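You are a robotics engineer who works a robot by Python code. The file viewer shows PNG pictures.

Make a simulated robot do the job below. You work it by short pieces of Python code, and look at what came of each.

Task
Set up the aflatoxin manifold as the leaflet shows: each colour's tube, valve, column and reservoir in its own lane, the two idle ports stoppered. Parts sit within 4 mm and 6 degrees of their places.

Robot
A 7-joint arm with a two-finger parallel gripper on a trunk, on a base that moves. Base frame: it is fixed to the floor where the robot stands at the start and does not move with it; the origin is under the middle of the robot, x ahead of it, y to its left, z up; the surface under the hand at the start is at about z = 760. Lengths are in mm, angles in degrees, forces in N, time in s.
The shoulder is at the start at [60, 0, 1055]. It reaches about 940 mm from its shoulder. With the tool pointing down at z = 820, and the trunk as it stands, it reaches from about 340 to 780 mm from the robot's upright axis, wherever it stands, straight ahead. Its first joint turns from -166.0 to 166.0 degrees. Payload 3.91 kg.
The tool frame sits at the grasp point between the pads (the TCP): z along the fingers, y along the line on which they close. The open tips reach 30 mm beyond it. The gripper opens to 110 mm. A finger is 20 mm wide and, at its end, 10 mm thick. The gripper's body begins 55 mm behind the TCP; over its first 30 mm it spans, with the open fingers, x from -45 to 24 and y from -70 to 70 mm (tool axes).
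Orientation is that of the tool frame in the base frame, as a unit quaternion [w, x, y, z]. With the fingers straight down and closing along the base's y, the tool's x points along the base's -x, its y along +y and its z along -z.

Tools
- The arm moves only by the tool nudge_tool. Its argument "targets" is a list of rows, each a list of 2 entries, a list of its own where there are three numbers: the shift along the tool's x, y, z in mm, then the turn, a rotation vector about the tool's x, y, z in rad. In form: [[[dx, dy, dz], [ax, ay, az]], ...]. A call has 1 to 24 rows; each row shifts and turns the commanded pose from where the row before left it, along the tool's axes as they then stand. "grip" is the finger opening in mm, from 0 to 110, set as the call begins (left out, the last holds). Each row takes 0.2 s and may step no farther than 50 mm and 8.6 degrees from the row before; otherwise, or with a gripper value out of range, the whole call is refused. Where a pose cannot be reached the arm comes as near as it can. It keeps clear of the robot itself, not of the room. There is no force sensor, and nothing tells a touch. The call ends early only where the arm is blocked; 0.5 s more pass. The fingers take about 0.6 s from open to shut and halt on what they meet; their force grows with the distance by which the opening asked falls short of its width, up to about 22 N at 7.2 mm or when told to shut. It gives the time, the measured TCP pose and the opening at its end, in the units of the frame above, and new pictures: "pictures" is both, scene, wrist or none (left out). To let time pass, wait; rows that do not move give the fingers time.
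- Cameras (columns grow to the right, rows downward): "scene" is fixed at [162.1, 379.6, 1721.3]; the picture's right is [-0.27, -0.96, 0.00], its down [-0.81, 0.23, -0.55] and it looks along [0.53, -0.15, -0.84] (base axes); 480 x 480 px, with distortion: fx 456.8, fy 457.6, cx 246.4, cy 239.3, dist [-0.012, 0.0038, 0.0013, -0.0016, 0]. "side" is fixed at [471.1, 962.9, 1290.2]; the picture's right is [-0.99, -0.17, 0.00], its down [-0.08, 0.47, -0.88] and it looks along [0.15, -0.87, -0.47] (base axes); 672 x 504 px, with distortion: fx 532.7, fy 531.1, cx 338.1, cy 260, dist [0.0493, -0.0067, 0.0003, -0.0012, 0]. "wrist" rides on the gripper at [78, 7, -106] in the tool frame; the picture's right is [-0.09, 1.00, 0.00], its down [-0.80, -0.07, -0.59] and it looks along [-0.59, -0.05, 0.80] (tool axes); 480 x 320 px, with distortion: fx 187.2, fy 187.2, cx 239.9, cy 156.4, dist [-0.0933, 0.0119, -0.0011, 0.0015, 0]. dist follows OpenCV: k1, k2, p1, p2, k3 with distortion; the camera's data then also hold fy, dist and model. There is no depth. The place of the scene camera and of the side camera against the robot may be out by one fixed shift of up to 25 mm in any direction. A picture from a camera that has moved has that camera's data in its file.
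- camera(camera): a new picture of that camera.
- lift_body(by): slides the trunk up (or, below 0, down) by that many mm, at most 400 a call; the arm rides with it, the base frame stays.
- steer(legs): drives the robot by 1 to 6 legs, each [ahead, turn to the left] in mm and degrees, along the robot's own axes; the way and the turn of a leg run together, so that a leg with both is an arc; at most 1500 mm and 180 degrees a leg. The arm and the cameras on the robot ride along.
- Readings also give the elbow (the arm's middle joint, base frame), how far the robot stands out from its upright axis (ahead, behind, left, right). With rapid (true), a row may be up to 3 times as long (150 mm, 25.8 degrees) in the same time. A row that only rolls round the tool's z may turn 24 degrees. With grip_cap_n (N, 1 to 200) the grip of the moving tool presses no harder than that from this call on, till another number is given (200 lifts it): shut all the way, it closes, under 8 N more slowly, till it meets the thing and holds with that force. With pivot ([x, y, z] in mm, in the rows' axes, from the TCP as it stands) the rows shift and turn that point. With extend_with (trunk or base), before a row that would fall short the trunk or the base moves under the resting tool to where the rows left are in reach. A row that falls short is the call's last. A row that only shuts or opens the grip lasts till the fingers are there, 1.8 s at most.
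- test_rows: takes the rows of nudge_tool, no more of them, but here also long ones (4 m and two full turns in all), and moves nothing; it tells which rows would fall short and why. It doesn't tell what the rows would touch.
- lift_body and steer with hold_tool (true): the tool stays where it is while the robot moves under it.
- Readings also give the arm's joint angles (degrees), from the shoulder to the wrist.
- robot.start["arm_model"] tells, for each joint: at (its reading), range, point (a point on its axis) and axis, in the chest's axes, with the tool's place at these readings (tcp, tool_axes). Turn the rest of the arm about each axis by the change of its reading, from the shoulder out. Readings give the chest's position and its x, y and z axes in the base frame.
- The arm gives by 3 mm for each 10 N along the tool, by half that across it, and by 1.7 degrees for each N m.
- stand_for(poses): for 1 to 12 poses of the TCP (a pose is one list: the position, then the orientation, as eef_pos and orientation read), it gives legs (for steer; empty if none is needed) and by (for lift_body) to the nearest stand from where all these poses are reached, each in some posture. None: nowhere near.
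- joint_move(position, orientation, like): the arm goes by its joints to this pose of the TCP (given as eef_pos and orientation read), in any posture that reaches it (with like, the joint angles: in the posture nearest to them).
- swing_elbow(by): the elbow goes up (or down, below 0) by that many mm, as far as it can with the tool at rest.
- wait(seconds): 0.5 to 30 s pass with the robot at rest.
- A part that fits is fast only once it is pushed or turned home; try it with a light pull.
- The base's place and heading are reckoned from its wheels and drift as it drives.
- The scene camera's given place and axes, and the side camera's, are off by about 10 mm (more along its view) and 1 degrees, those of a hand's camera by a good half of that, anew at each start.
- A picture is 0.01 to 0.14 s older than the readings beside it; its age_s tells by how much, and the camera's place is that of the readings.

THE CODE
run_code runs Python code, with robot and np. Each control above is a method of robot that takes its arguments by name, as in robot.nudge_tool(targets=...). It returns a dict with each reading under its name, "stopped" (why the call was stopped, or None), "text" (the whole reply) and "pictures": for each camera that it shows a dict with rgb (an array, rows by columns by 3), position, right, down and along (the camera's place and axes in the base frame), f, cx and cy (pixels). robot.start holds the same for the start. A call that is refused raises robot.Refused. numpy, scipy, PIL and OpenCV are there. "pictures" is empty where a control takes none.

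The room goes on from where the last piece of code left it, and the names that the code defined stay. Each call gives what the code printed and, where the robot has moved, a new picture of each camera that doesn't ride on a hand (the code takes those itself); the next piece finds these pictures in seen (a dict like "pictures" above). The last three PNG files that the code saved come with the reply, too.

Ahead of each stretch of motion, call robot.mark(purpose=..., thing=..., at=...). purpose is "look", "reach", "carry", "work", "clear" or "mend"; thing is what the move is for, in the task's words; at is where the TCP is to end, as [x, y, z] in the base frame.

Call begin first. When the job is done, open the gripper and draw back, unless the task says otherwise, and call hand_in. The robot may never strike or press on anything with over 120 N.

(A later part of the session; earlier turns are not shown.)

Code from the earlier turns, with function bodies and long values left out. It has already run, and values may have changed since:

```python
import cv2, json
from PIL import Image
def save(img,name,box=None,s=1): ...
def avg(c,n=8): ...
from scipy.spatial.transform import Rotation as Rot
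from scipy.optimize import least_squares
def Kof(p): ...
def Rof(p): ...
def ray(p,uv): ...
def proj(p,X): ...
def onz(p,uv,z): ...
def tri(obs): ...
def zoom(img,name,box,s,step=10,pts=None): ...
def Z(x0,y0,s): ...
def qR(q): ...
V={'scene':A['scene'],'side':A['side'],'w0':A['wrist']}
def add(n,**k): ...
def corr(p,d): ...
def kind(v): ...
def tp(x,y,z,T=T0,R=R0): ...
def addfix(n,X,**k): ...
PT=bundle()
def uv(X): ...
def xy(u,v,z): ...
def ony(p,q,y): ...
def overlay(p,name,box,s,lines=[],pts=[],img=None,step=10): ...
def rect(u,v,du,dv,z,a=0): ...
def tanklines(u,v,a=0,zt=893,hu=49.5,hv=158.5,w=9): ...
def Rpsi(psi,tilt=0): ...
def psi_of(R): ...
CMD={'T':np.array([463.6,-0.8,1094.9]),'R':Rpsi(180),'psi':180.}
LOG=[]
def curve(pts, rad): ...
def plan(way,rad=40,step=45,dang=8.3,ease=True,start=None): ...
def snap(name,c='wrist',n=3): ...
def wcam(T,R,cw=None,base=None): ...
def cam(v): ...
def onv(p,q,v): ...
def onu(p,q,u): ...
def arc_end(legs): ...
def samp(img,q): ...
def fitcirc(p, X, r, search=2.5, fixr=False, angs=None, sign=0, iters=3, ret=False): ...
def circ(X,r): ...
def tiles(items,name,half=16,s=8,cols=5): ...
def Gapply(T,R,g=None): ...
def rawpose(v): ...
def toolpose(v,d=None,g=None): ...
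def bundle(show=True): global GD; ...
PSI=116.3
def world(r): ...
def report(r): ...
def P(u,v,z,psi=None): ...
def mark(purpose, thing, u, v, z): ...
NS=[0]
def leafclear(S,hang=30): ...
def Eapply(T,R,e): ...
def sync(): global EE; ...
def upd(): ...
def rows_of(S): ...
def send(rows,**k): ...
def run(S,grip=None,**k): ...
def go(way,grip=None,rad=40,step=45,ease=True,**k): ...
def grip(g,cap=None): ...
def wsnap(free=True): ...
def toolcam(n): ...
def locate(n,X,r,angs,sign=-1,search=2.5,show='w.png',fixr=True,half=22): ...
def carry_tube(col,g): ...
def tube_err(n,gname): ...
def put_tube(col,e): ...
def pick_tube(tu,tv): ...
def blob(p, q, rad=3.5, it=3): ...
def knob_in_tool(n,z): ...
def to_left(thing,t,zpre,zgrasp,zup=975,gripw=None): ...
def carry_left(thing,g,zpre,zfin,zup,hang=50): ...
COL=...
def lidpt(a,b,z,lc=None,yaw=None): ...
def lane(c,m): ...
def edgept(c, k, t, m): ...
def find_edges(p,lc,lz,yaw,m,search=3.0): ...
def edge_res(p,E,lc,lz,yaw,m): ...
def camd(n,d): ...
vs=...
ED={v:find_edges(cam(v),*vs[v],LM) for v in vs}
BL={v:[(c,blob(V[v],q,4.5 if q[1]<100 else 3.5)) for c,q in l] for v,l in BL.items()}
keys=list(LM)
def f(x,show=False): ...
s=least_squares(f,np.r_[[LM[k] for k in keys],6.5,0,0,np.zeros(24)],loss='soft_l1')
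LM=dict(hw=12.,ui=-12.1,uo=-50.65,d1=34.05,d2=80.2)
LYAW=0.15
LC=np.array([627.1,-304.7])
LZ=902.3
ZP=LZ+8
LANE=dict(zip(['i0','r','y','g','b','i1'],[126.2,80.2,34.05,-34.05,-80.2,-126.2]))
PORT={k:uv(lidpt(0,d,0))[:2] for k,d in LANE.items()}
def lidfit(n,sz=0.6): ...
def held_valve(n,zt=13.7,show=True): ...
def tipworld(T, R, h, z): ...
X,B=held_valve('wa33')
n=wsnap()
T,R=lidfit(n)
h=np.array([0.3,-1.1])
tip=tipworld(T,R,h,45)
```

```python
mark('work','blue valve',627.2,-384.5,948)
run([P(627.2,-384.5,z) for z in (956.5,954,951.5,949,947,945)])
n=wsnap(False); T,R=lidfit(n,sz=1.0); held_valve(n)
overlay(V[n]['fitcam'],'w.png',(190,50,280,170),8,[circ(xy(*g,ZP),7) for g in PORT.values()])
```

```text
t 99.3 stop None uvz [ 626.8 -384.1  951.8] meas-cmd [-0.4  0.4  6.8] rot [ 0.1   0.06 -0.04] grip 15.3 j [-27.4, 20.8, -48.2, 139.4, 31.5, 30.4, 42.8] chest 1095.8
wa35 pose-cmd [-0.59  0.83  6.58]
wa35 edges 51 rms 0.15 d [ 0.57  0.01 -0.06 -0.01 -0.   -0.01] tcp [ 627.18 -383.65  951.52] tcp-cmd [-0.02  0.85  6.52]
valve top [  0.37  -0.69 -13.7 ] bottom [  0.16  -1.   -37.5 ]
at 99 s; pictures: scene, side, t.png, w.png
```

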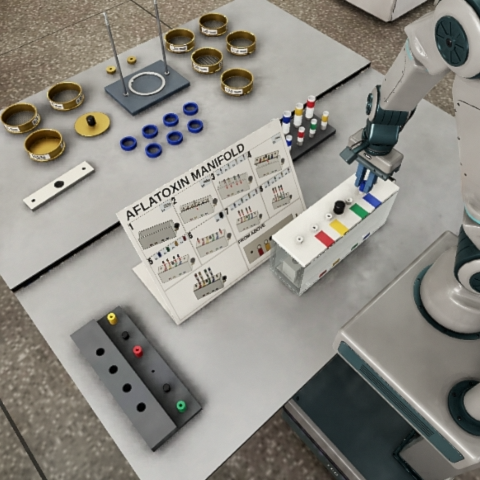

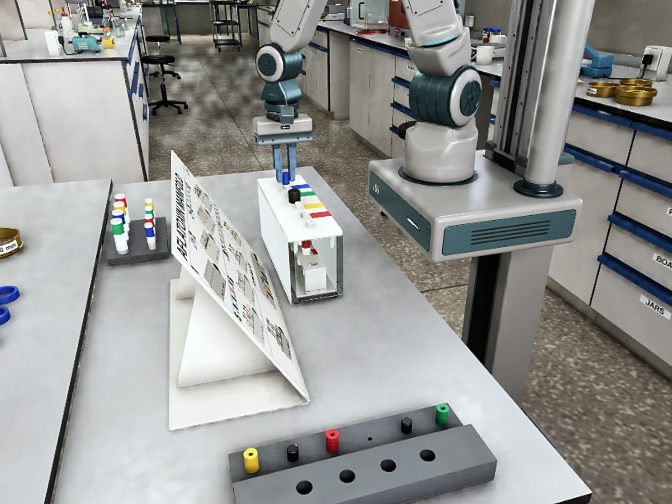

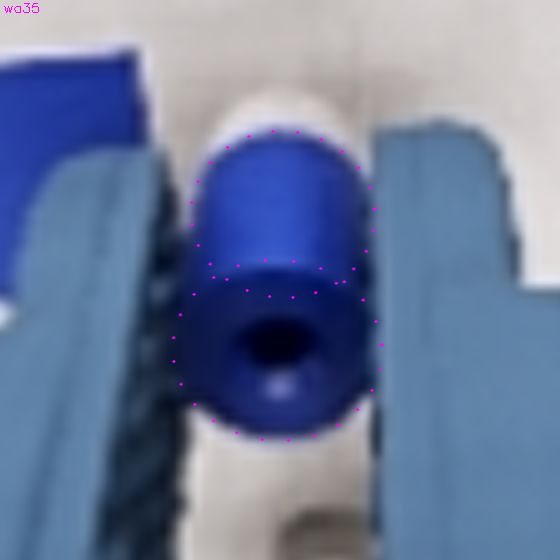

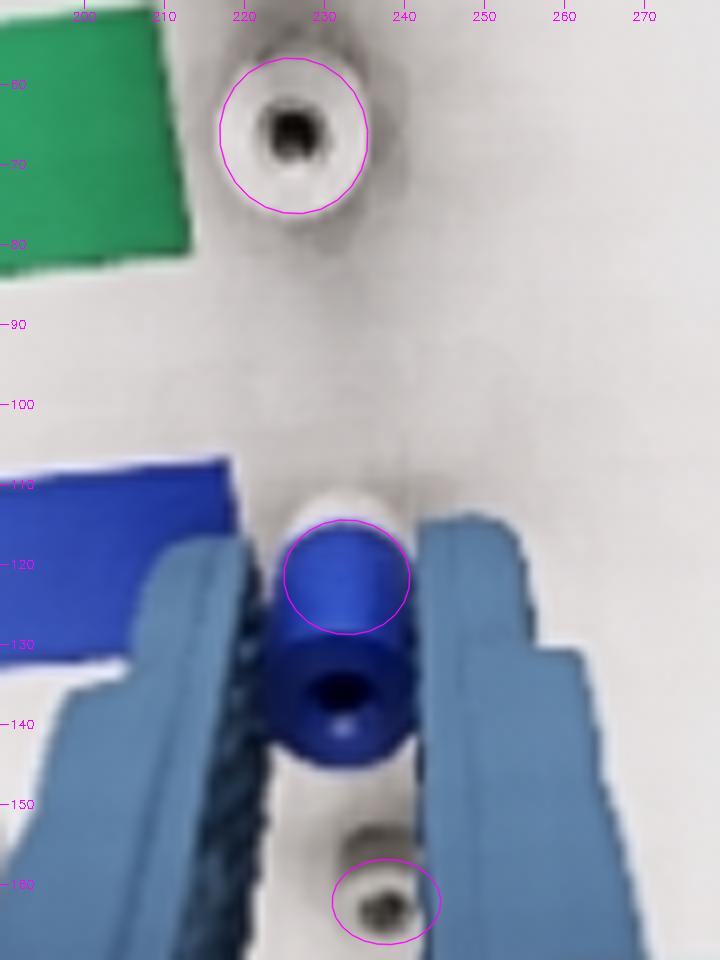

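```python
snap('sidea35','side',8)
zoom(V['sidea35']['rgb'],'d.png',(268,160,312,205),20,step=5)
lidfit('wa28'); items=[]
for v,k in [('wa28','r'),('wa28','y'),('wa28','g'),('wa35','g'),('wa35','i1')]:
    p=V[v]['fitcam']
    for z in (8,10,12):
        an=np.arange(0,360,7.5) if k!='i1' else np.arange(60,300,7.5)
        X,r_=fitcirc(p,xy(*PORT[k],LZ+z),7,search=1.6,sign=-1,angs=an); print(v,k,z,(uv(X)[:2]-PORT[k]).round(2),round(r_,2))
    items.append((p,xy(*PORT[k],LZ+10),[circ(xy(*PORT[k],LZ+10),7),circ(xy(*PORT[k],LZ+10),3.6),circ(xy(*PORT[k],LZ),7)[:13]],v+k))
tiles(items,'t.png',half=16,s=12,cols=3)
```

```text
wa28 edges 55 rms 0.16 d [-0.25  0.06 -0.65 -0.   -0.01  0.04] tcp [ 626.92 -304.82  934.26] tcp-cmd [0.2  0.15 1.15]
wa28 r 8 [-0.2   0.13] 7.13
wa28 r 10 [-0.03 -0.01] 7.02
wa28 r 12 [ 0.16 -0.14] 6.91
wa28 y 8 [-0.26 -0.29] 7.2
wa28 y 10 [-0.09  0.27] 7.09
wa28 y 12 [0.1  0.83] 6.99
wa28 g 8 [-0.26 -1.2 ] 7.03
wa28 g 10 [-0.08  0.39] 6.93
wa28 g 12 [0.09 1.98] 6.82
wa35 g 8 [-0.07 -0.07] 7.25
wa35 g 10 [0.08 0.29] 7.17
wa35 g 12 [0.25 0.64] 7.06
wa35 i1 8 [ 0.15 -1.02] 6.42
wa35 i1 10 [0.31 0.56] 6.33
wa35 i1 12 [0.05 3.13] 5.31
at 99 s; pictures: d.png, t.png
```

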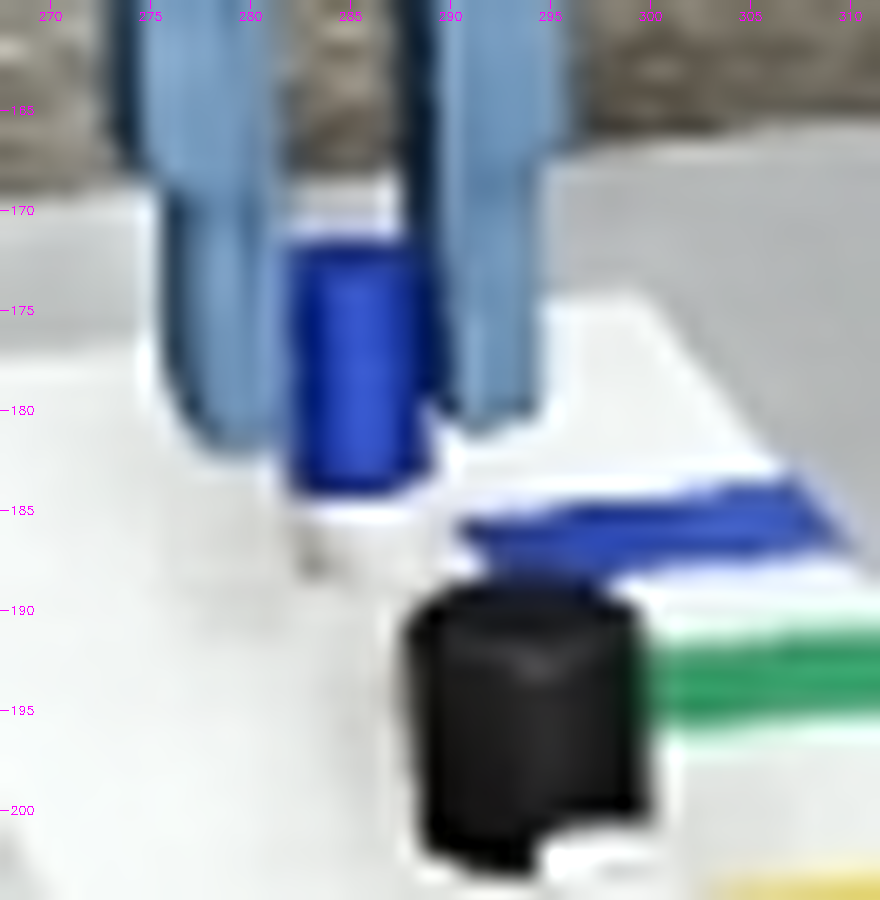

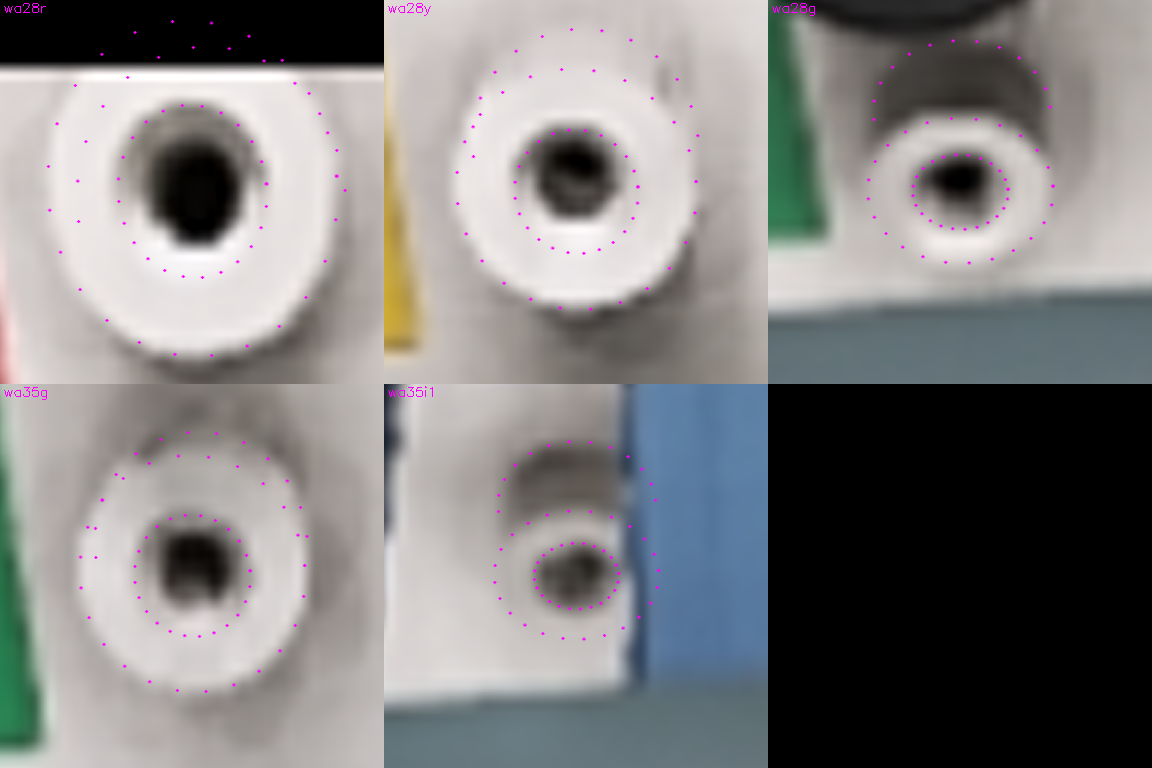

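```python
ZP=LZ+9.8
run([P(627.2,-384.5,z) for z in (943.5,942)])
n=wsnap(False); T,R=lidfit(n,sz=1.0); held_valve(n)
def imshift(n1,n2,box):
    a=cv2.cvtColor(V[n1]['rgb'],cv2.COLOR_RGB2GRAY).astype(np.float32); b=cv2.cvtColor(V[n2]['rgb'],cv2.COLOR_RGB2GRAY).astype(np.float32)
    x0,y0,x1,y1=box; M=np.array([[1,0,x0],[0,1,y0]],np.float32)
    try: cc,M=cv2.findTransformECC(a[y0:y1,x0:x1].copy(),b,M,cv2.MOTION_TRANSLATION,(3,100,1e-6),None,1)
    except Exception as ex: return None
    return (M[:,2]-[x0,y0]).round(2),round(cc,3)
print('valve shift px',imshift('wa35',n,(226,124,240,148)),'lid',imshift('wa35',n,(178,104,214,116)))
```

```text
t 100.1 stop None uvz [ 627.8 -383.5  949.2] meas-cmd [0.6 1.  7.2] rot [ 0.1   0.06 -0.04] grip 15.4 j [-26.7, 21.2, -47.5, 139.4, 32.2, 29.9, 42.1] chest 1095.7
wa36 pose-cmd [0.06 0.1  7.13]
wa36 edges 50 rms 0.15 d [-0.02  0.51 -0.84 -0.   -0.01  0.  ] tcp [ 627.24 -383.89  948.29] tcp-cmd [0.04 0.61 6.29]
valve top [  0.07  -2.55 -13.7 ] bottom [ -0.01  -2.17 -37.5 ]
valve shift px (array([-0.19,  2.  ]), 0.992) lid (array([0.51, 1.02]), 0.999)
at 100 s; pictures: scene, side, t.png
```

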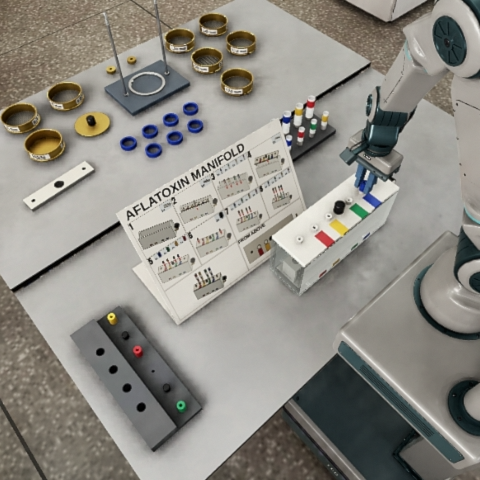

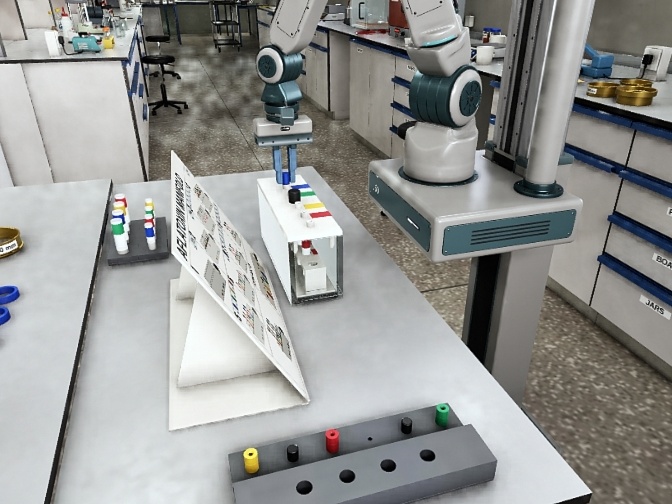

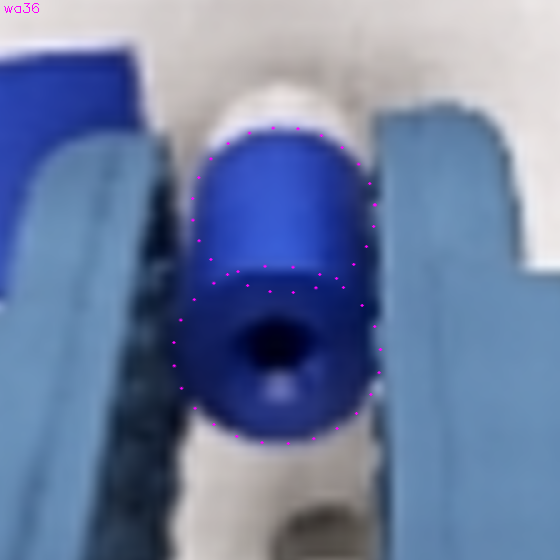

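```python
run([P(627.2,-384.3,z) for z in (946,949)])
n0=wsnap(False); lidfit(n0,sz=1.0)
run([P(627.2,-384.3,z) for z in (949,950.5,952,953)],grip_cap_n=2.5)
n=wsnap(False); T,R=lidfit(n,sz=1.0); held_valve(n,show=False)
print('valve shift px',imshift(n0,n,(226,124,240,148)),'lid',imshift(n0,n,(178,104,214,116)),'leaflet',imshift(n0,n,(330,20,400,80)))
snap('sidea38','side',8)
Image.fromarray(np.hstack([cv2.resize(V[v]['rgb'][160:250,255:350],None,fx=7,fy=7,interpolation=cv2.INTER_CUBIC) for v in('sidea35','sidea38')])).save('d.png')
Image.fromarray(np.hstack([cv2.resize(V[v]['rgb'][95:170,200:270],None,fx=9,fy=9,interpolation=cv2.INTER_CUBIC) for v in(n0,n)])).save('w.png')
```

```text
t 100.9 stop None uvz [ 628.  -383.5  949.4] meas-cmd [0.8 0.8 0.4] rot [-0.06  0.1   0.12] grip 15.0 j [-27.2, 21.0, -47.9, 139.5, 31.7, 30.0, 42.6] chest 1095.7
wa37 pose-cmd [ 1.01  0.19 -0.25]
wa37 edges 50 rms 0.15 d [-0.86  0.24 -0.5  -0.01 -0.01 -0.03] tcp [ 627.35 -383.87  948.25] tcp-cmd [ 0.15  0.43 -0.75]
t 101.9 stop None uvz [ 627.8 -381.9  953.2] meas-cmd [0.6 2.4 0.2] rot [-0.06  0.1   0.12] grip 16.1 j [-27.9, 20.4, -48.6, 139.5, 30.8, 30.5, 43.4] chest 1096.1
wa38 pose-cmd [-0.3   0.82  0.1 ]
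wa38 edges 50 rms 0.16 d [ 0.3  -0.28 -4.44  0.02 -0.01  0.04] tcp [ 627.2  -383.77  948.67] tcp-cmd [-0.    0.53 -4.33]
valve top [  0.05  -2.09 -13.7 ] bottom [  0.04  -2.02 -37.5 ]
valve shift px (array([-0.27, -0.56]), 0.981) lid (array([-0.73, -0.02]), 1.0) leaflet (array([-0.56,  0.8 ]), 0.99)
at 102 s; pictures: scene, side, d.png, w.png
```

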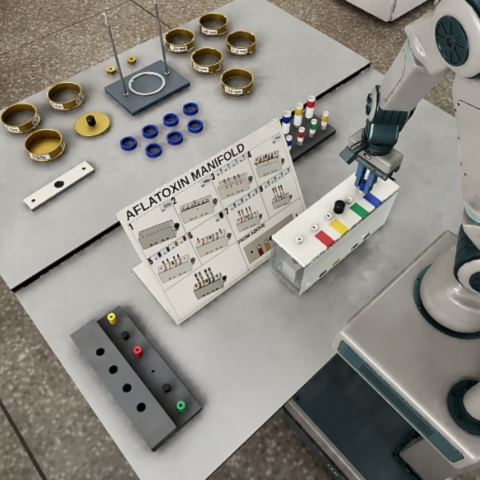

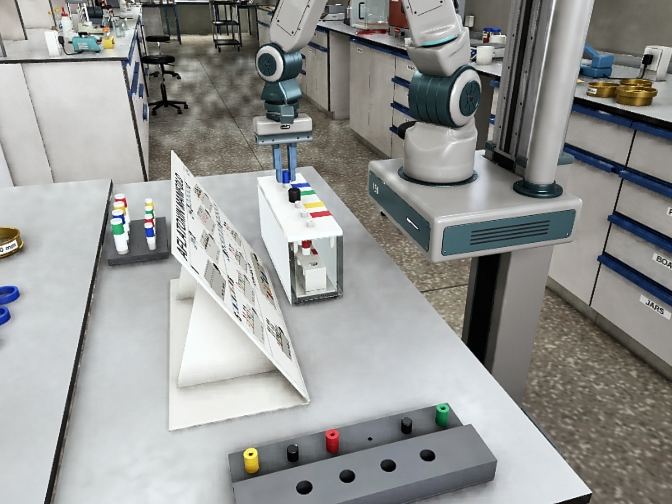

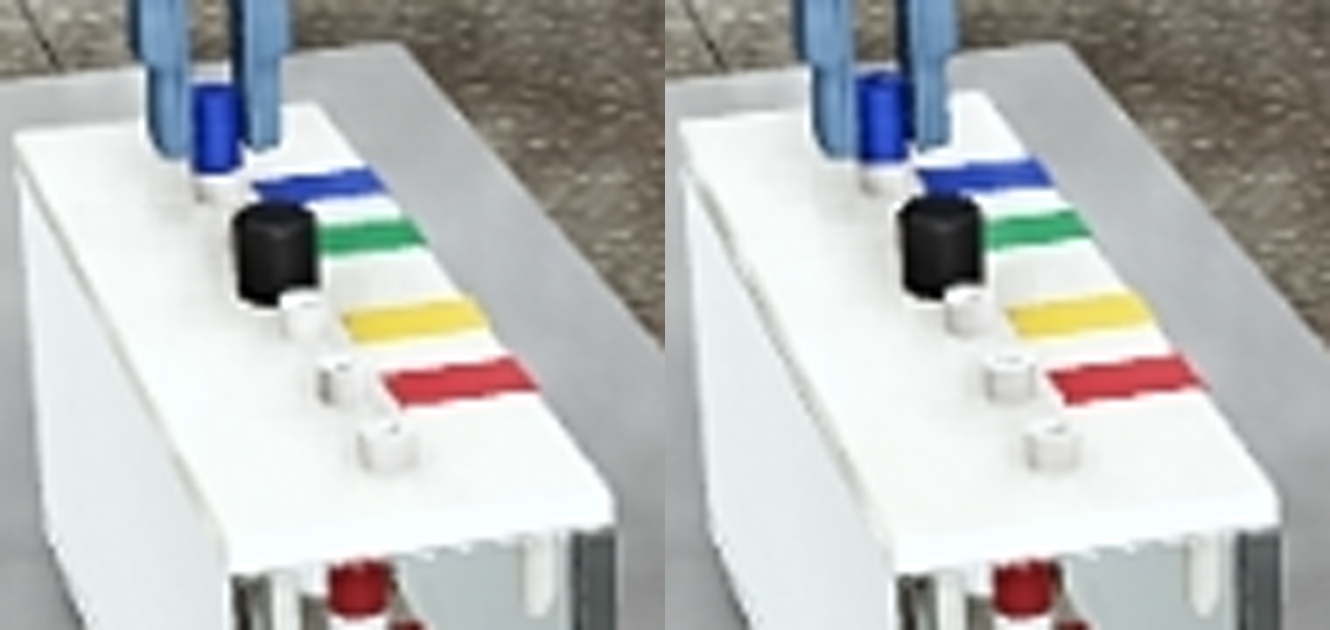

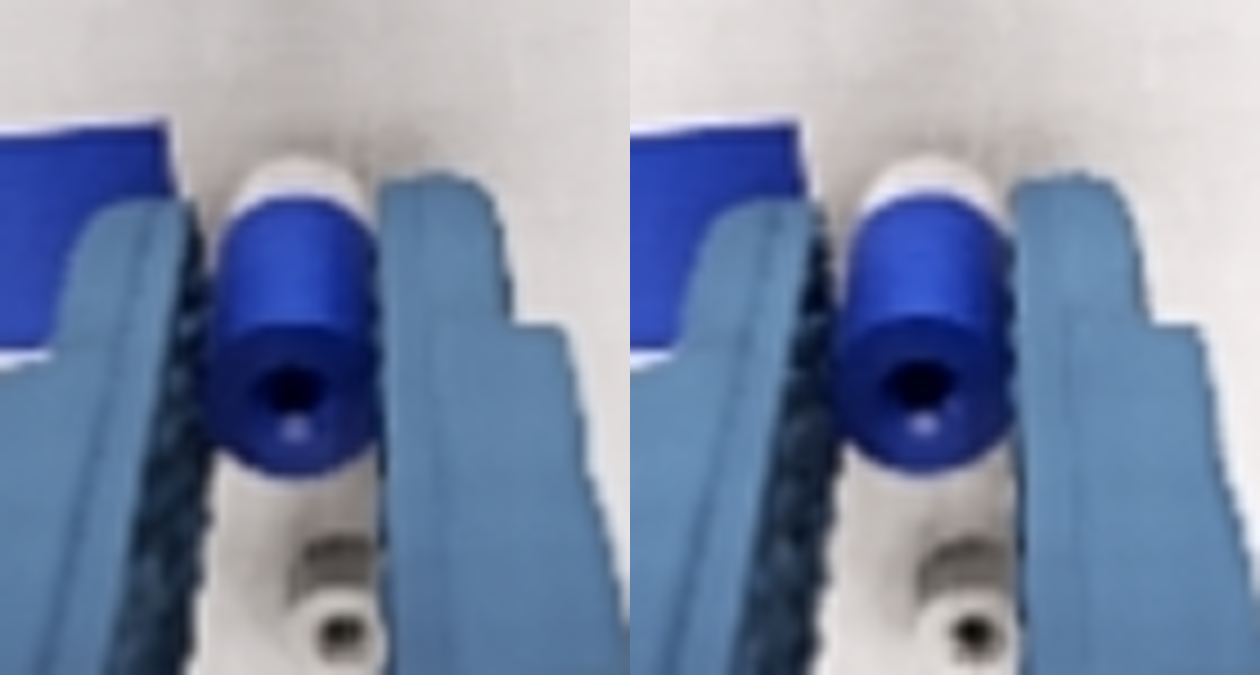

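```python
run([P(627.2,-384.3,z) for z in (951,949,948.3)])
mark('clear','blue valve',627.2,-384.3,990)
grip(28,cap=200)
n=wsnap(); T,R=lidfit(n,sz=1.0)
p=V[n]['fitcam']
for z in (936.5,937.5,938.5):
    X,r_=fitcirc(p,xy(*PORT['b'],z),8,search=2); print(z,uv(X)[:2]-PORT['b'],r_)
overlay(p,'w.png',(190,50,280,170),8,[circ(xy(*g,ZP),7) for g in PORT.values()]+[circ(xy(*PORT['b'],937.5),8)])
```

```text
t 102.8 stop None uvz [ 627.7 -384.   948.8] meas-cmd [0.5 0.3 0.5] rot [-0.06  0.1   0.06] grip 16.0 j [-27.0, 21.1, -47.7, 139.5, 31.8, 30.0, 42.5] chest 1096.2
t 103.4 stop None uvz [ 627.  -383.9  948.4] meas-cmd [-0.2  0.4  0.1] rot [-0.06  0.1   0.06] grip 28.0 j [-26.8, 21.2, -47.5, 139.5, 32.0, 29.8, 42.3] chest 1096.1
wa39 pose-cmd [-0.56 -0.17  0.37]
wa39 edges 51 rms 0.16 d [ 0.6   0.3  -1.23 -0.01 -0.01 -0.01] tcp [ 627.22 -384.17  947.47] tcp-cmd [ 0.04  0.13 -0.86]
936.5 [ 0.2  -0.26] 7.912055132355361
937.5 [0.3  0.34] 7.845866874710988
938.5 [0.4  0.95] 7.7828041660538485
at 103 s; pictures: scene, side, w.png
```

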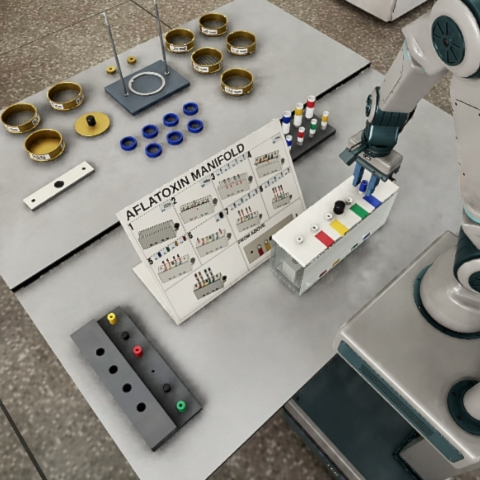

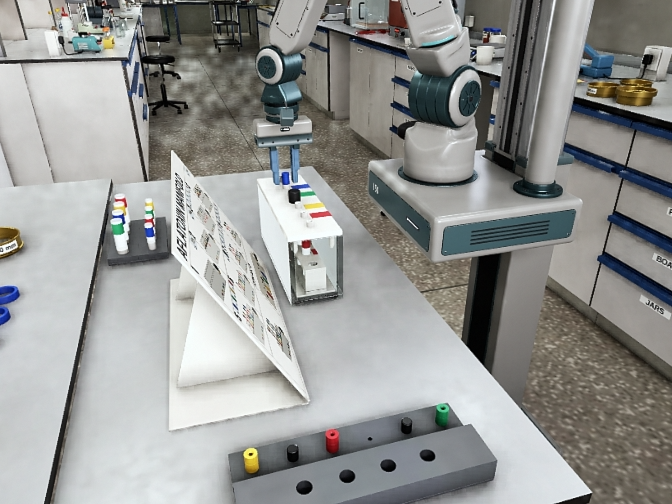

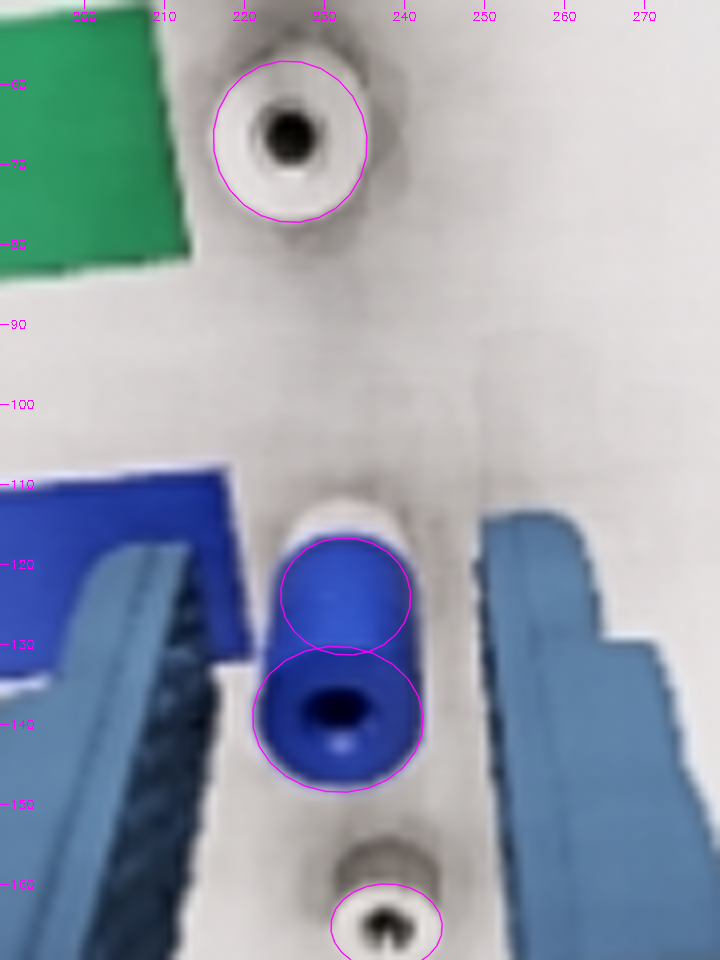

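```python
LZ=903.0; ZP=LZ+9.9
def fetch_left(thing,key,zg,r,zup,ztop,sign=0,angs=None,gripw=28):
    t=uv(PT[key]); to_left(thing,t+np.array([-0.5,0.5,0]),zg+33,zg,zup=zup,gripw=gripw)
    n=wsnap(); p=cam(n); T,R=toolpose(n)
    X,r_=fitcirc(p,PT[key],r,search=2.5,sign=sign,angs=angs,fixr=True); X=uv(X); te=uv(T-CMD['T']); print('part',X,'tracking',te)
    it=[(p,xy(*X),[circ(xy(*X),r)],'pre')]
    tu,tv=X[0]-0.3-0.35*te[0],X[1]-0.35*te[1]
    run([P(tu,tv,zg+d) for d in (27,16,6,1.5,0)])
    n=wsnap(); tc=toolcam(n); zt=ztop-(toolpose(n)[0][2]+CMD['T'][2])/2
    X,r_=fitcirc(tc,[0,0,zt],r,search=2.5,sign=sign,angs=angs,fixr=True); it.append((tc,X,[circ(X,r)],'at')); tiles(it,'t.png',half=24,s=8)
    print('top in tool',uv(X)); return uv(X)
o=fetch_left('green valve','v_g',815,8,992,801)
```

```text
17 126
t 107.2 stop None uvz [555.7 212.7 847.4] meas-cmd [ 2.6  1.6 -0.6] rot [-0.12  0.2   0.12] grip 28.0 j [-86.8, 55.1, -31.3, 92.4, 38.1, 43.9, 127.6] chest 1095.7
wa40 pose-cmd [ 1.9   0.95 -0.32]
part [554.13 210.7  800.93] tracking [ 1.9   0.95 -0.32]
t 108.4 stop None uvz [555.2 210.1 815.7] meas-cmd [ 2.  -0.3  0.7] rot [-0.12  0.2   0.12] grip 28.0 j [-86.2, 58.8, -30.4, 91.8, 41.1, 41.3, 125.5] chest 1097.5
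wa41 pose-cmd [2.05 0.19 0.67]
top in tool [ -1.25  -0.43 -14.36]
at 108 s; pictures: scene, side, t.png
```

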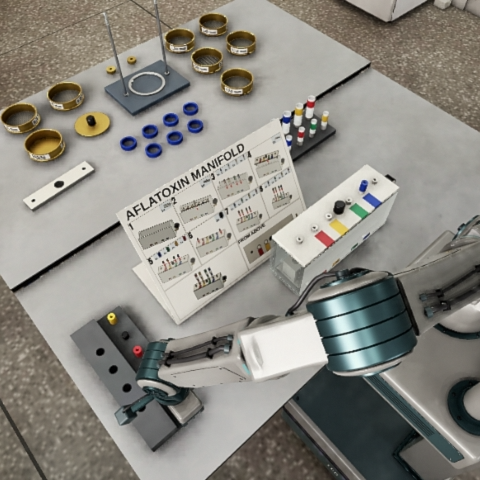

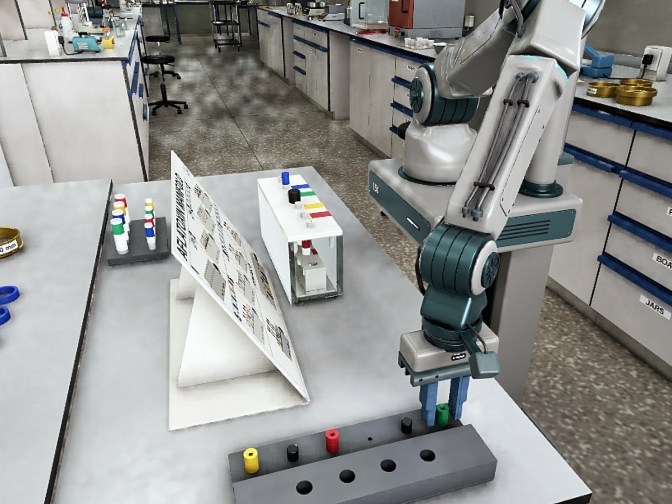

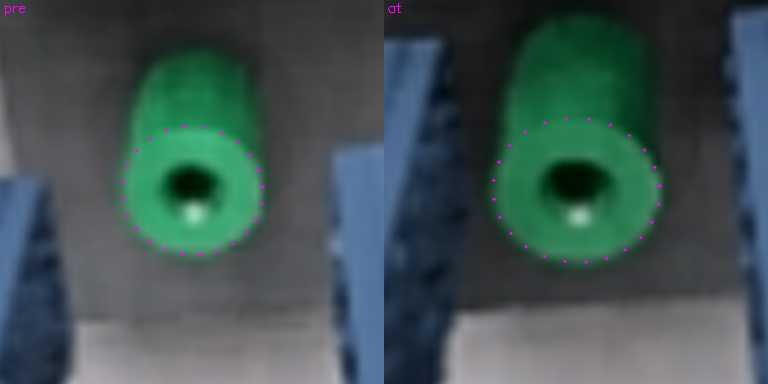

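```python
def close_on(o,cap=21):
    c=uv(CMD['T']); du=o[0]-0.3; dv=o[1] if abs(o[1])>1.0 else 0
    if abs(du)>0.9 or dv: run([P(c[0]+du,c[1]+dv,c[2])]*4,grip=0,grip_cap_n=cap)
    else: grip(0,cap=200)
def carry_left(thing,g,zpre,zfin,zup,hang=50):
    c=uv(CMD['T']); z1=890
    if c[0]>720: way=[P(c[0],c[1],z1),P(700,175,950),P(640,-80,zup)]; rad=[30,45,60,25]
    else: way=[P(c[0],c[1],z1+20),P((c[0]+g[0])/2,-60,zup)]; rad=[40,60,25]
    way+=[P(g[0],g[1],zup),P(g[0],g[1],zpre+5)]
    S=np.vstack([P(c[0],c[1],c[2]+5),plan(way,rad=rad,step=45,start=P(c[0],c[1],c[2]+5)),P(g[0],g[1],zpre+1.5),P(g[0],g[1],zpre)]); cl=leafclear(S,hang); print(len(S),cl); assert cl>30
    mark('carry',thing,g[0],g[1],zfin); run(S,grip_cap_n=200)
close_on(o)
n=wsnap(False); ZT=(toolpose(n)[0][2]+toolpose('wa41')[0][2]+CMD['T'][2])/3-801; print('ZT',ZT); X,B=held_valve(n,ZT,show=False); assert LOG[-1][1]['grip_width']<16.5
h=(X[:2]+B[:2])/2
carry_left('green valve',PORT['g']-h+np.array([0,-0.6]),ZT+949.5,ZT+937.7,997)
def align(k,h,zt):
    n=wsnap(); T,R=lidfit(n); tip=tipworld(T,R,h,zt); e=PORT[k]-tip[:2]; print('tip',tip,'err',e,'cmd',uv(CMD['T'])); return n,e
n,e=align('g',h,ZT+31); X,B=held_valve(n,ZT)
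```

```text
t 109.2 stop None uvz [554.1 212.  815.6] meas-cmd [2.4 1.6 0.6] rot [-0.12  0.2   0.12] grip 15.0 j [-86.4, 58.7, -30.4, 91.9, 41.1, 41.3, 125.7] chest 1097.4
wa42 pose-cmd [2.02 1.2  0.39]
ZT 14.379023482936532
valve top [  0.38  -0.37 -14.38] bottom [ -0.02  -0.66 -38.18]
19 116
t 113.5 stop None uvz [ 628.8 -339.9  965.1] meas-cmd [ 1.8 -1.1  1.2] rot [-0.12  0.2   0.12] grip 15.0 j [-40.4, 17.7, -53.0, 140.6, 27.1, 31.7, 54.6] chest 1096.3
wa43 pose-cmd [ 1.   -0.9   0.93]
wa43 edges 62 rms 0.17 d [-0.98  0.74  0.2   0.02 -0.    0.09] tcp [ 627.09 -339.02  965.07] tcp-cmd [ 0.02 -0.16  1.13]
tip [ 627.1  -339.69  919.7 ] err [0.09 0.94] cmd [ 627.08 -338.87  963.94]
valve top [  0.37  -0.42 -14.38] bottom [  0.    -0.8  -38.18]
at 113 s; pictures: scene, side, t.png
```

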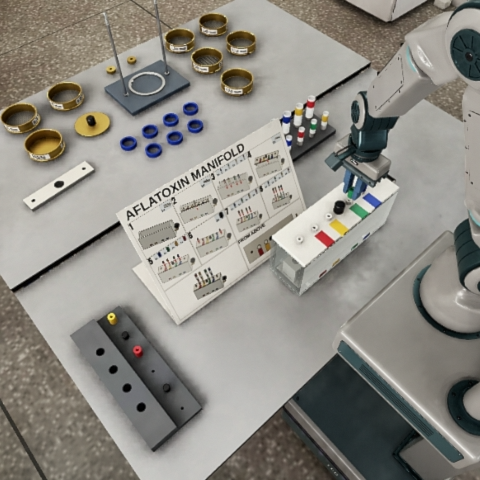

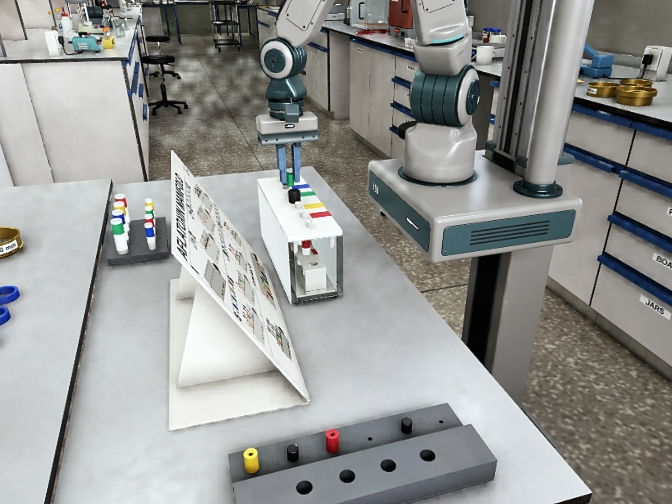

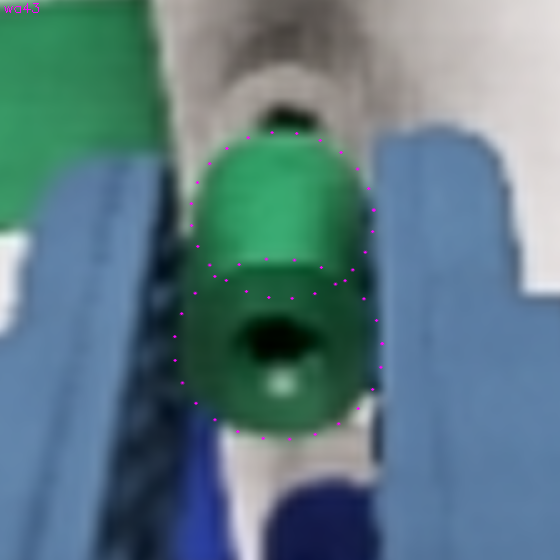

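```python
def press(thing,e,zh,over=5.7,lead=9,gain=1.0):
    c=uv(CMD['T']); tu,tv=c[0]+gain*e[0],c[1]+gain*e[1]
    mark('work',thing,tu,tv,zh)
    zs=list(np.arange(min(c[2]-1.5,zh+lead),zh-over+0.5,-2.5))+[zh-over]*2+[zh-over/2,zh-0.3]
    run([P(tu,tv,z) for z in zs]); n=wsnap(False); T,R=lidfit(n,sz=1.2); return n
def pull(n0,box,k=0.67,up=3.0,cap=1.0):
    c=uv(CMD['T'])
    run([P(c[0],c[1],c[2]+d) for d in (0,up/2,up)],grip_cap_n=cap)
    n=wsnap(False); T,R=lidfit(n,sz=3); s=imshift(n0,n,box); dz=T[2]-V[n0]['fit'][0][2]
    print('hand rose over the lid by',round(dz,2),'part slid in the fingers by',round(-s[0][1]/k,2),'=> part came out by',round(dz+s[0][1]/k,2),s)
    return n,dz,dz+s[0][1]/k
npre=n; n0=press('green valve',e,ZT+937.7)
print('slip',imshift(npre,n0,(226,124,240,146))); held_valve(n0,ZT)
assert V[n0]['fit'][0][2]<ZT+937.7+1.0
n,dz,out=pull(n0,(226,124,240,146))
```

```text
t 115.8 stop None uvz [ 628.1 -337.5  951.4] meas-cmd [ 1.   0.4 -0.4] rot [-0.06  0.1   0.12] grip 15.0 j [-37.5, 19.5, -49.8, 141.1, 30.6, 29.7, 51.7] chest 1095.9
wa44 pose-cmd [ 0.4   0.53 -0.22]
wa44 edges 59 rms 0.15 d [-0.38 -0.18  0.57 -0.   -0.01  0.02] tcp [ 627.18 -337.58  952.12] tcp-cmd [0.01 0.35 0.35]
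slip (array([0.1 , 0.11]), 0.964)
valve top [  0.33  -0.52 -14.38] bottom [  0.17  -0.96 -38.18]
t 116.7 stop None uvz [ 628.  -338.5  955.5] meas-cmd [ 0.8 -0.6  0.7] rot [-0.02  0.26  0.06] grip 15.8 j [-38.1, 19.2, -50.4, 140.9, 29.9, 30.2, 52.4] chest 1096.3
wa45 pose-cmd [ 0.67 -0.27  0.23]
wa45 edges 60 rms 0.18 d [-0.64  0.71 -0.17  0.   -0.02  0.07] tcp [ 627.2  -337.48  954.83] tcp-cmd [0.04 0.44 0.05]
hand rose over the lid by 2.71 part slid in the fingers by 2.72 => part came out by -0.01 (array([-0.02, -1.82]), 0.981)
at 117 s; pictures: scene, side, t.png
```

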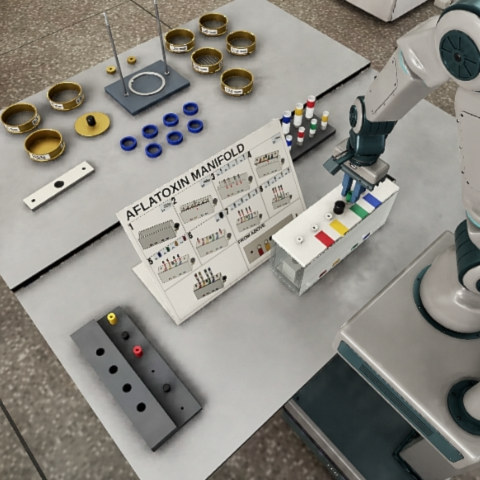

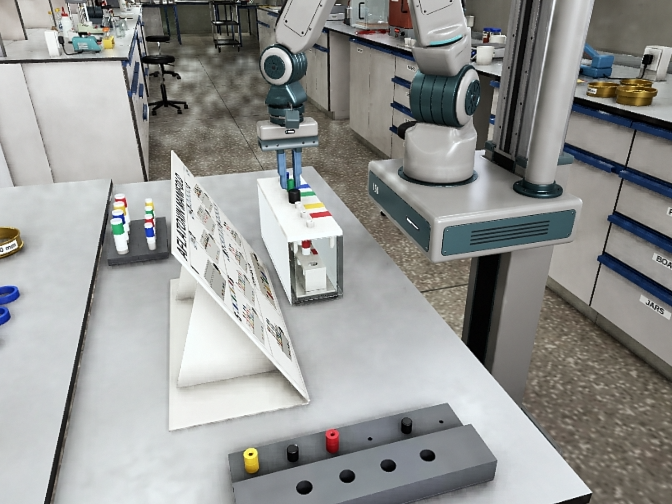

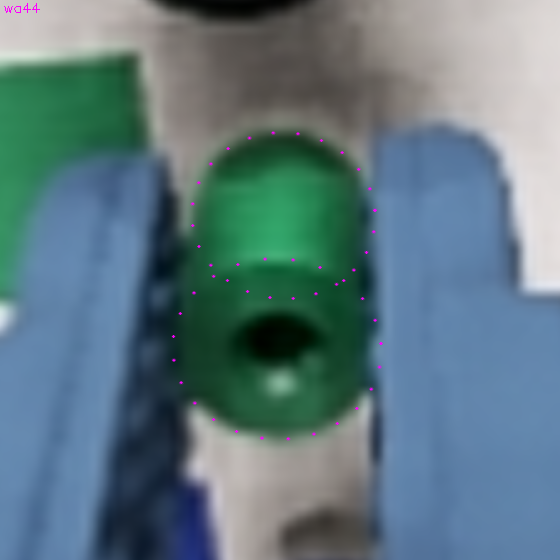

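```python
def let_go(thing,w=28):
    c=uv(CMD['T']); mark('clear',thing,c[0],c[1],c[2]+40); grip(w,cap=200)
def fetch_left(thing,key,zg,r,zup,ztop,sign=0,angs=None,gripw=None):
    t=uv(PT[key]); to_left(thing,t+np.array([-1.2,0.3,0]),zg+33,zg,zup=zup,gripw=gripw)
    n=wsnap(); p=cam(n); T,R=toolpose(n)
    X,r_=fitcirc(p,PT[key],r,search=2.5,sign=sign,angs=angs,fixr=True); X=uv(X); te=uv(T-CMD['T']); print('part',X,'tracking',te)
    it=[(p,xy(*X),[circ(xy(*X),r)],'pre')]
    tu,tv=X[0]-0.3-0.8*te[0],X[1]-0.35*te[1]
    run([P(tu,tv,zg+d) for d in (27,16,6,1.5,0)])
    n=wsnap(); tc=toolcam(n); zt=ztop-(toolpose(n)[0][2]+CMD['T'][2])/2
    X,r_=fitcirc(tc,[0,0,zt],r,search=2.5,sign=sign,angs=angs,fixr=True); it.append((tc,X,[circ(X,r)],'at')); tiles(it,'t.png',half=24,s=8)
    print('top in tool',uv(X)); return uv(X)
let_go('green valve')
o=fetch_left('yellow valve','v_y',815,8,992,801)
```

```text
t 117.4 stop None uvz [ 628.3 -337.6  954.6] meas-cmd [ 1.1  0.3 -0.2] rot [0.1  0.06 0.12] grip 28.2 j [-37.9, 19.1, -50.2, 140.9, 30.1, 30.1, 52.2] chest 1096.3
17 44
t 121.1 stop None uvz [804.5 213.  847.1] meas-cmd [ 2.6  1.9 -0.9] rot [-0.06  0.1   0.12] grip 28.2 j [-59.6, 75.3, -35.7, 46.3, 37.9, 67.0, 121.7] chest 1096.0
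wa46 pose-cmd [ 1.6   1.21 -0.68]
part [803.71 210.7  800.97] tracking [ 1.6   1.21 -0.68]
t 122.3 stop None uvz [804.3 210.  815.3] meas-cmd [ 2.1 -0.3  0.3] rot [0.1  0.06 0.12] grip 28.2 j [-59.1, 78.0, -34.7, 45.9, 38.3, 64.4, 121.5] chest 1096.0
wa47 pose-cmd [ 1.48 -0.74 -0.2 ]
top in tool [  0.31   0.7  -13.89]
at 122 s; pictures: scene, side, t.png
```

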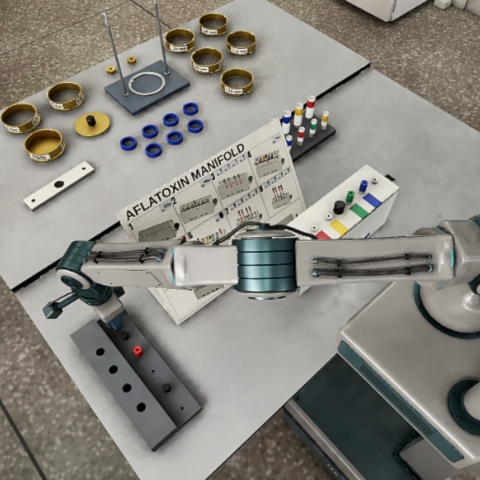

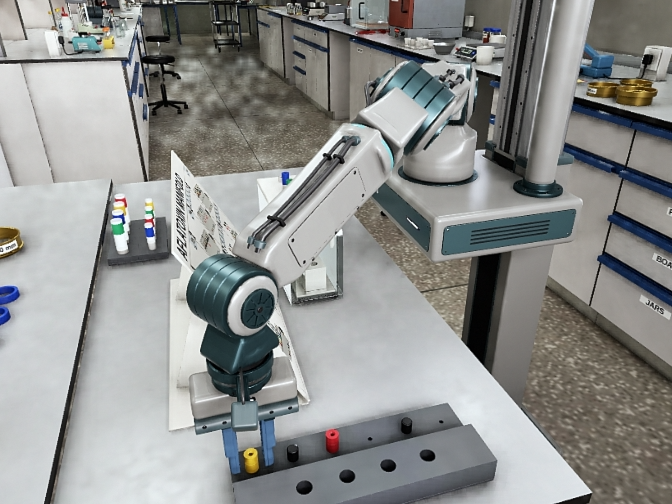

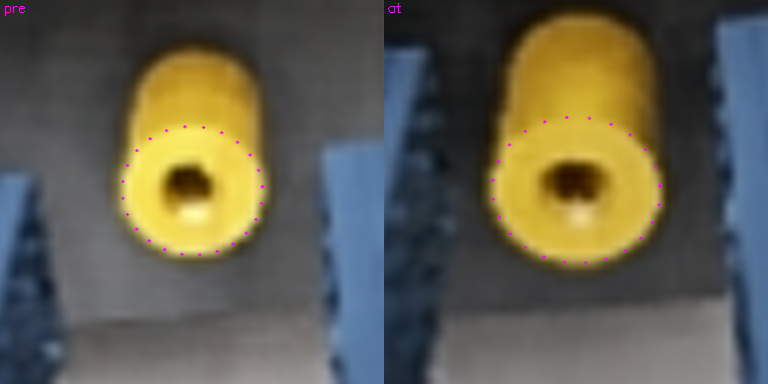

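```python
def take_valve(col,k,o):
    global ZT,h
    nb='wa%d'%NS[0]; close_on(o)
    n=wsnap(False); ZT=(toolpose(n)[0][2]+toolpose(nb)[0][2]+CMD['T'][2])/3-801; print('ZT',ZT); X,B=held_valve(n,ZT,show=False); assert LOG[-1][1]['grip_width']<16.5
    h=(X[:2]+B[:2])/2
    carry_left(col+' valve',PORT[k]-h+np.array([0,-0.2]),ZT+949.5,ZT+937.7,997)
    n=wsnap(); T,R=lidfit(n); X,B=held_valve(n,ZT); h=(X[:2]+B[:2])/2
    tip=tipworld(T,R,h,ZT+31); e=PORT[k]-tip[:2]; print('tip',tip,'err',e,'cmd',uv(CMD['T'])); return n,e
npre,e=take_valve('yellow','y',o)
```

```text
t 122.8 stop None uvz [803.2 209.3 814.8] meas-cmd [ 0.9 -0.9 -0.2] rot [0.1  0.06 0.13] grip 15.4 j [-59.2, 77.9, -34.7, 46.3, 38.3, 64.2, 121.4] chest 1096.0
wa48 pose-cmd [ 0.66 -1.14 -0.47]
ZT 13.763377058423998
valve top [  0.28   1.27 -13.76] bottom [  0.17   1.19 -37.56]
19 41
t 127.0 stop None uvz [ 627.2 -272.4  963.8] meas-cmd [ 0.4 -0.3  0.5] rot [0.1  0.06 0.12] grip 15.4 j [-52.6, 17.4, -52.7, 141.0, 27.4, 31.2, 66.7] chest 1094.1
wa49 pose-cmd [-0.49 -0.56  0.17]
wa49 edges 57 rms 0.15 d [0.64 0.63 0.05 0.01 0.   0.04] tcp [ 626.92 -272.03  963.48] tcp-cmd [0.15 0.07 0.22]
valve top [  0.18   1.13 -13.76] bottom [  0.19   1.2  -37.56]
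tip [ 627.05 -270.77  918.72] err [-0.04  0.12] cmd [ 626.77 -272.1   963.26]
at 127 s; pictures: scene, side, t.png
```

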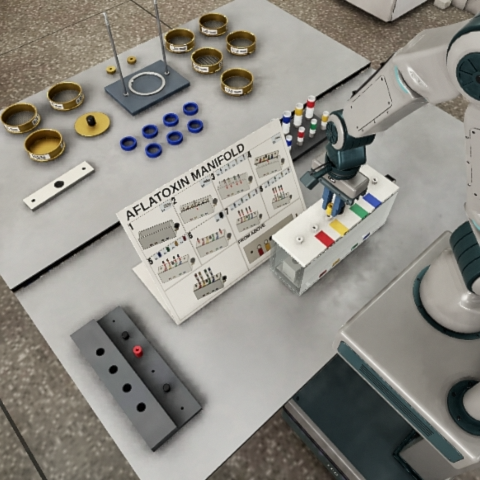

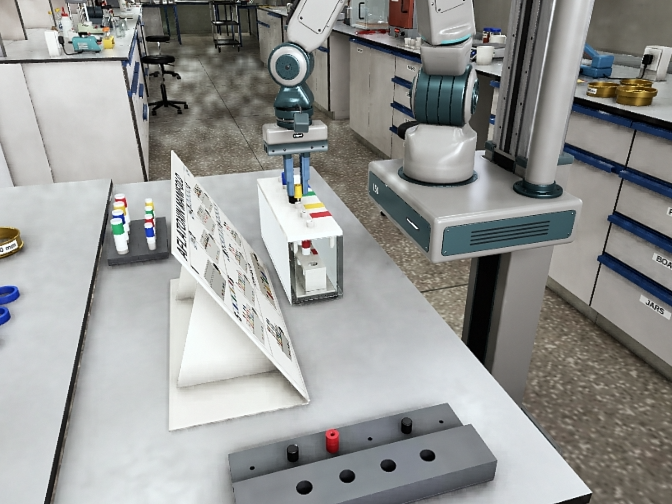

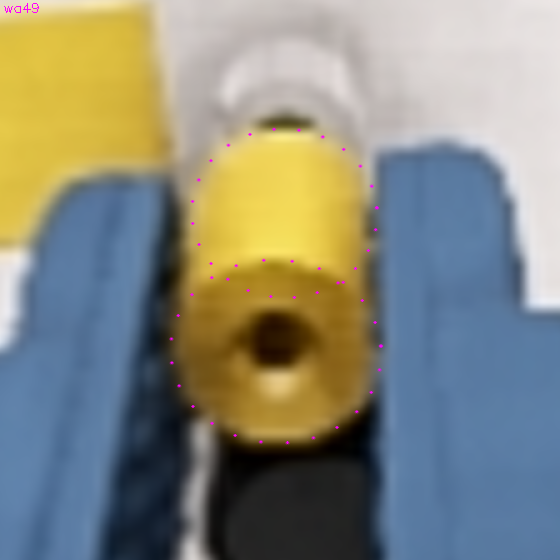

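```python
def seat(thing,npre,e,zh,box=(226,122,239,143),k=0.67,cap=1.3,tol=0.9,**kw):
    n0=press(thing,e,zh,**kw); s=imshift(npre,n0,box); slip=s[0][1]/k
    depth=V[n0]['fit'][0][2]+slip-zh; print('slip',round(slip,2),s,'above home by',round(depth,2))
    assert depth<tol
    n,dz,out=pull(n0,box,k=k,cap=cap)
    Image.fromarray(np.hstack([cv2.resize(V[v]['rgb'][85:165,200:270],None,fx=6,fy=6,interpolation=cv2.INTER_CUBIC) for v in(npre,n0,n)])).save('w.png')
    assert out<0.8
    lifted=toolpose(n)[0][2]-V[n]['fit'][0][2]; print('lid lifted by about',round(lifted,1))
    if dz<1.5:
        c=uv(CMD['T']); run([P(c[0],c[1],c[2]-(3-dz))])
    return n
seat('yellow valve',npre,e,ZT+937.7)
```

```text
t 129.3 stop None uvz [ 628.5 -272.3  950.3] meas-cmd [ 1.7 -0.4 -0.9] rot [0.1  0.06 0.12] grip 15.4 j [-49.6, 19.2, -49.7, 141.5, 30.7, 29.4, 63.7] chest 1093.8
wa50 pose-cmd [ 0.88 -0.48 -0.39]
wa50 edges 53 rms 0.14 d [-0.75  0.92  0.2   0.02  0.01  0.01] tcp [ 626.86 -271.55  950.97] tcp-cmd [ 0.12  0.44 -0.19]
slip 0.03 (array([0.01, 0.02]), 0.994) above home by -0.46
t 130.0 stop None uvz [ 626.4 -272.   953.3] meas-cmd [-0.3  0.  -0.9] rot [0.1  0.06 0.12] grip 15.8 j [-50.2, 18.9, -50.2, 141.5, 30.1, 29.7, 64.4] chest 1094.1
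wa51 pose-cmd [-0.29 -0.09 -1.02]
wa51 edges 53 rms 0.16 d [ 0.5   0.47 -1.91 -0.01  0.   -0.04] tcp [ 626.95 -271.61  951.24] tcp-cmd [ 0.21  0.38 -2.93]
hand rose over the lid by 0.26 part slid in the fingers by 0.18 => part came out by 0.09 (array([ 0.03, -0.12]), 0.981)
lid lifted by about 1.9
t 130.5 stop None uvz [ 627.3 -272.3  952.4] meas-cmd [ 0.6 -0.3  1. ] rot [-0.06  0.1   0.12] grip 15.9 j [-49.8, 19.2, -49.7, 141.5, 30.5, 29.5, 64.0] chest 1094.1
at 131 s; pictures: scene, side, w.png
```

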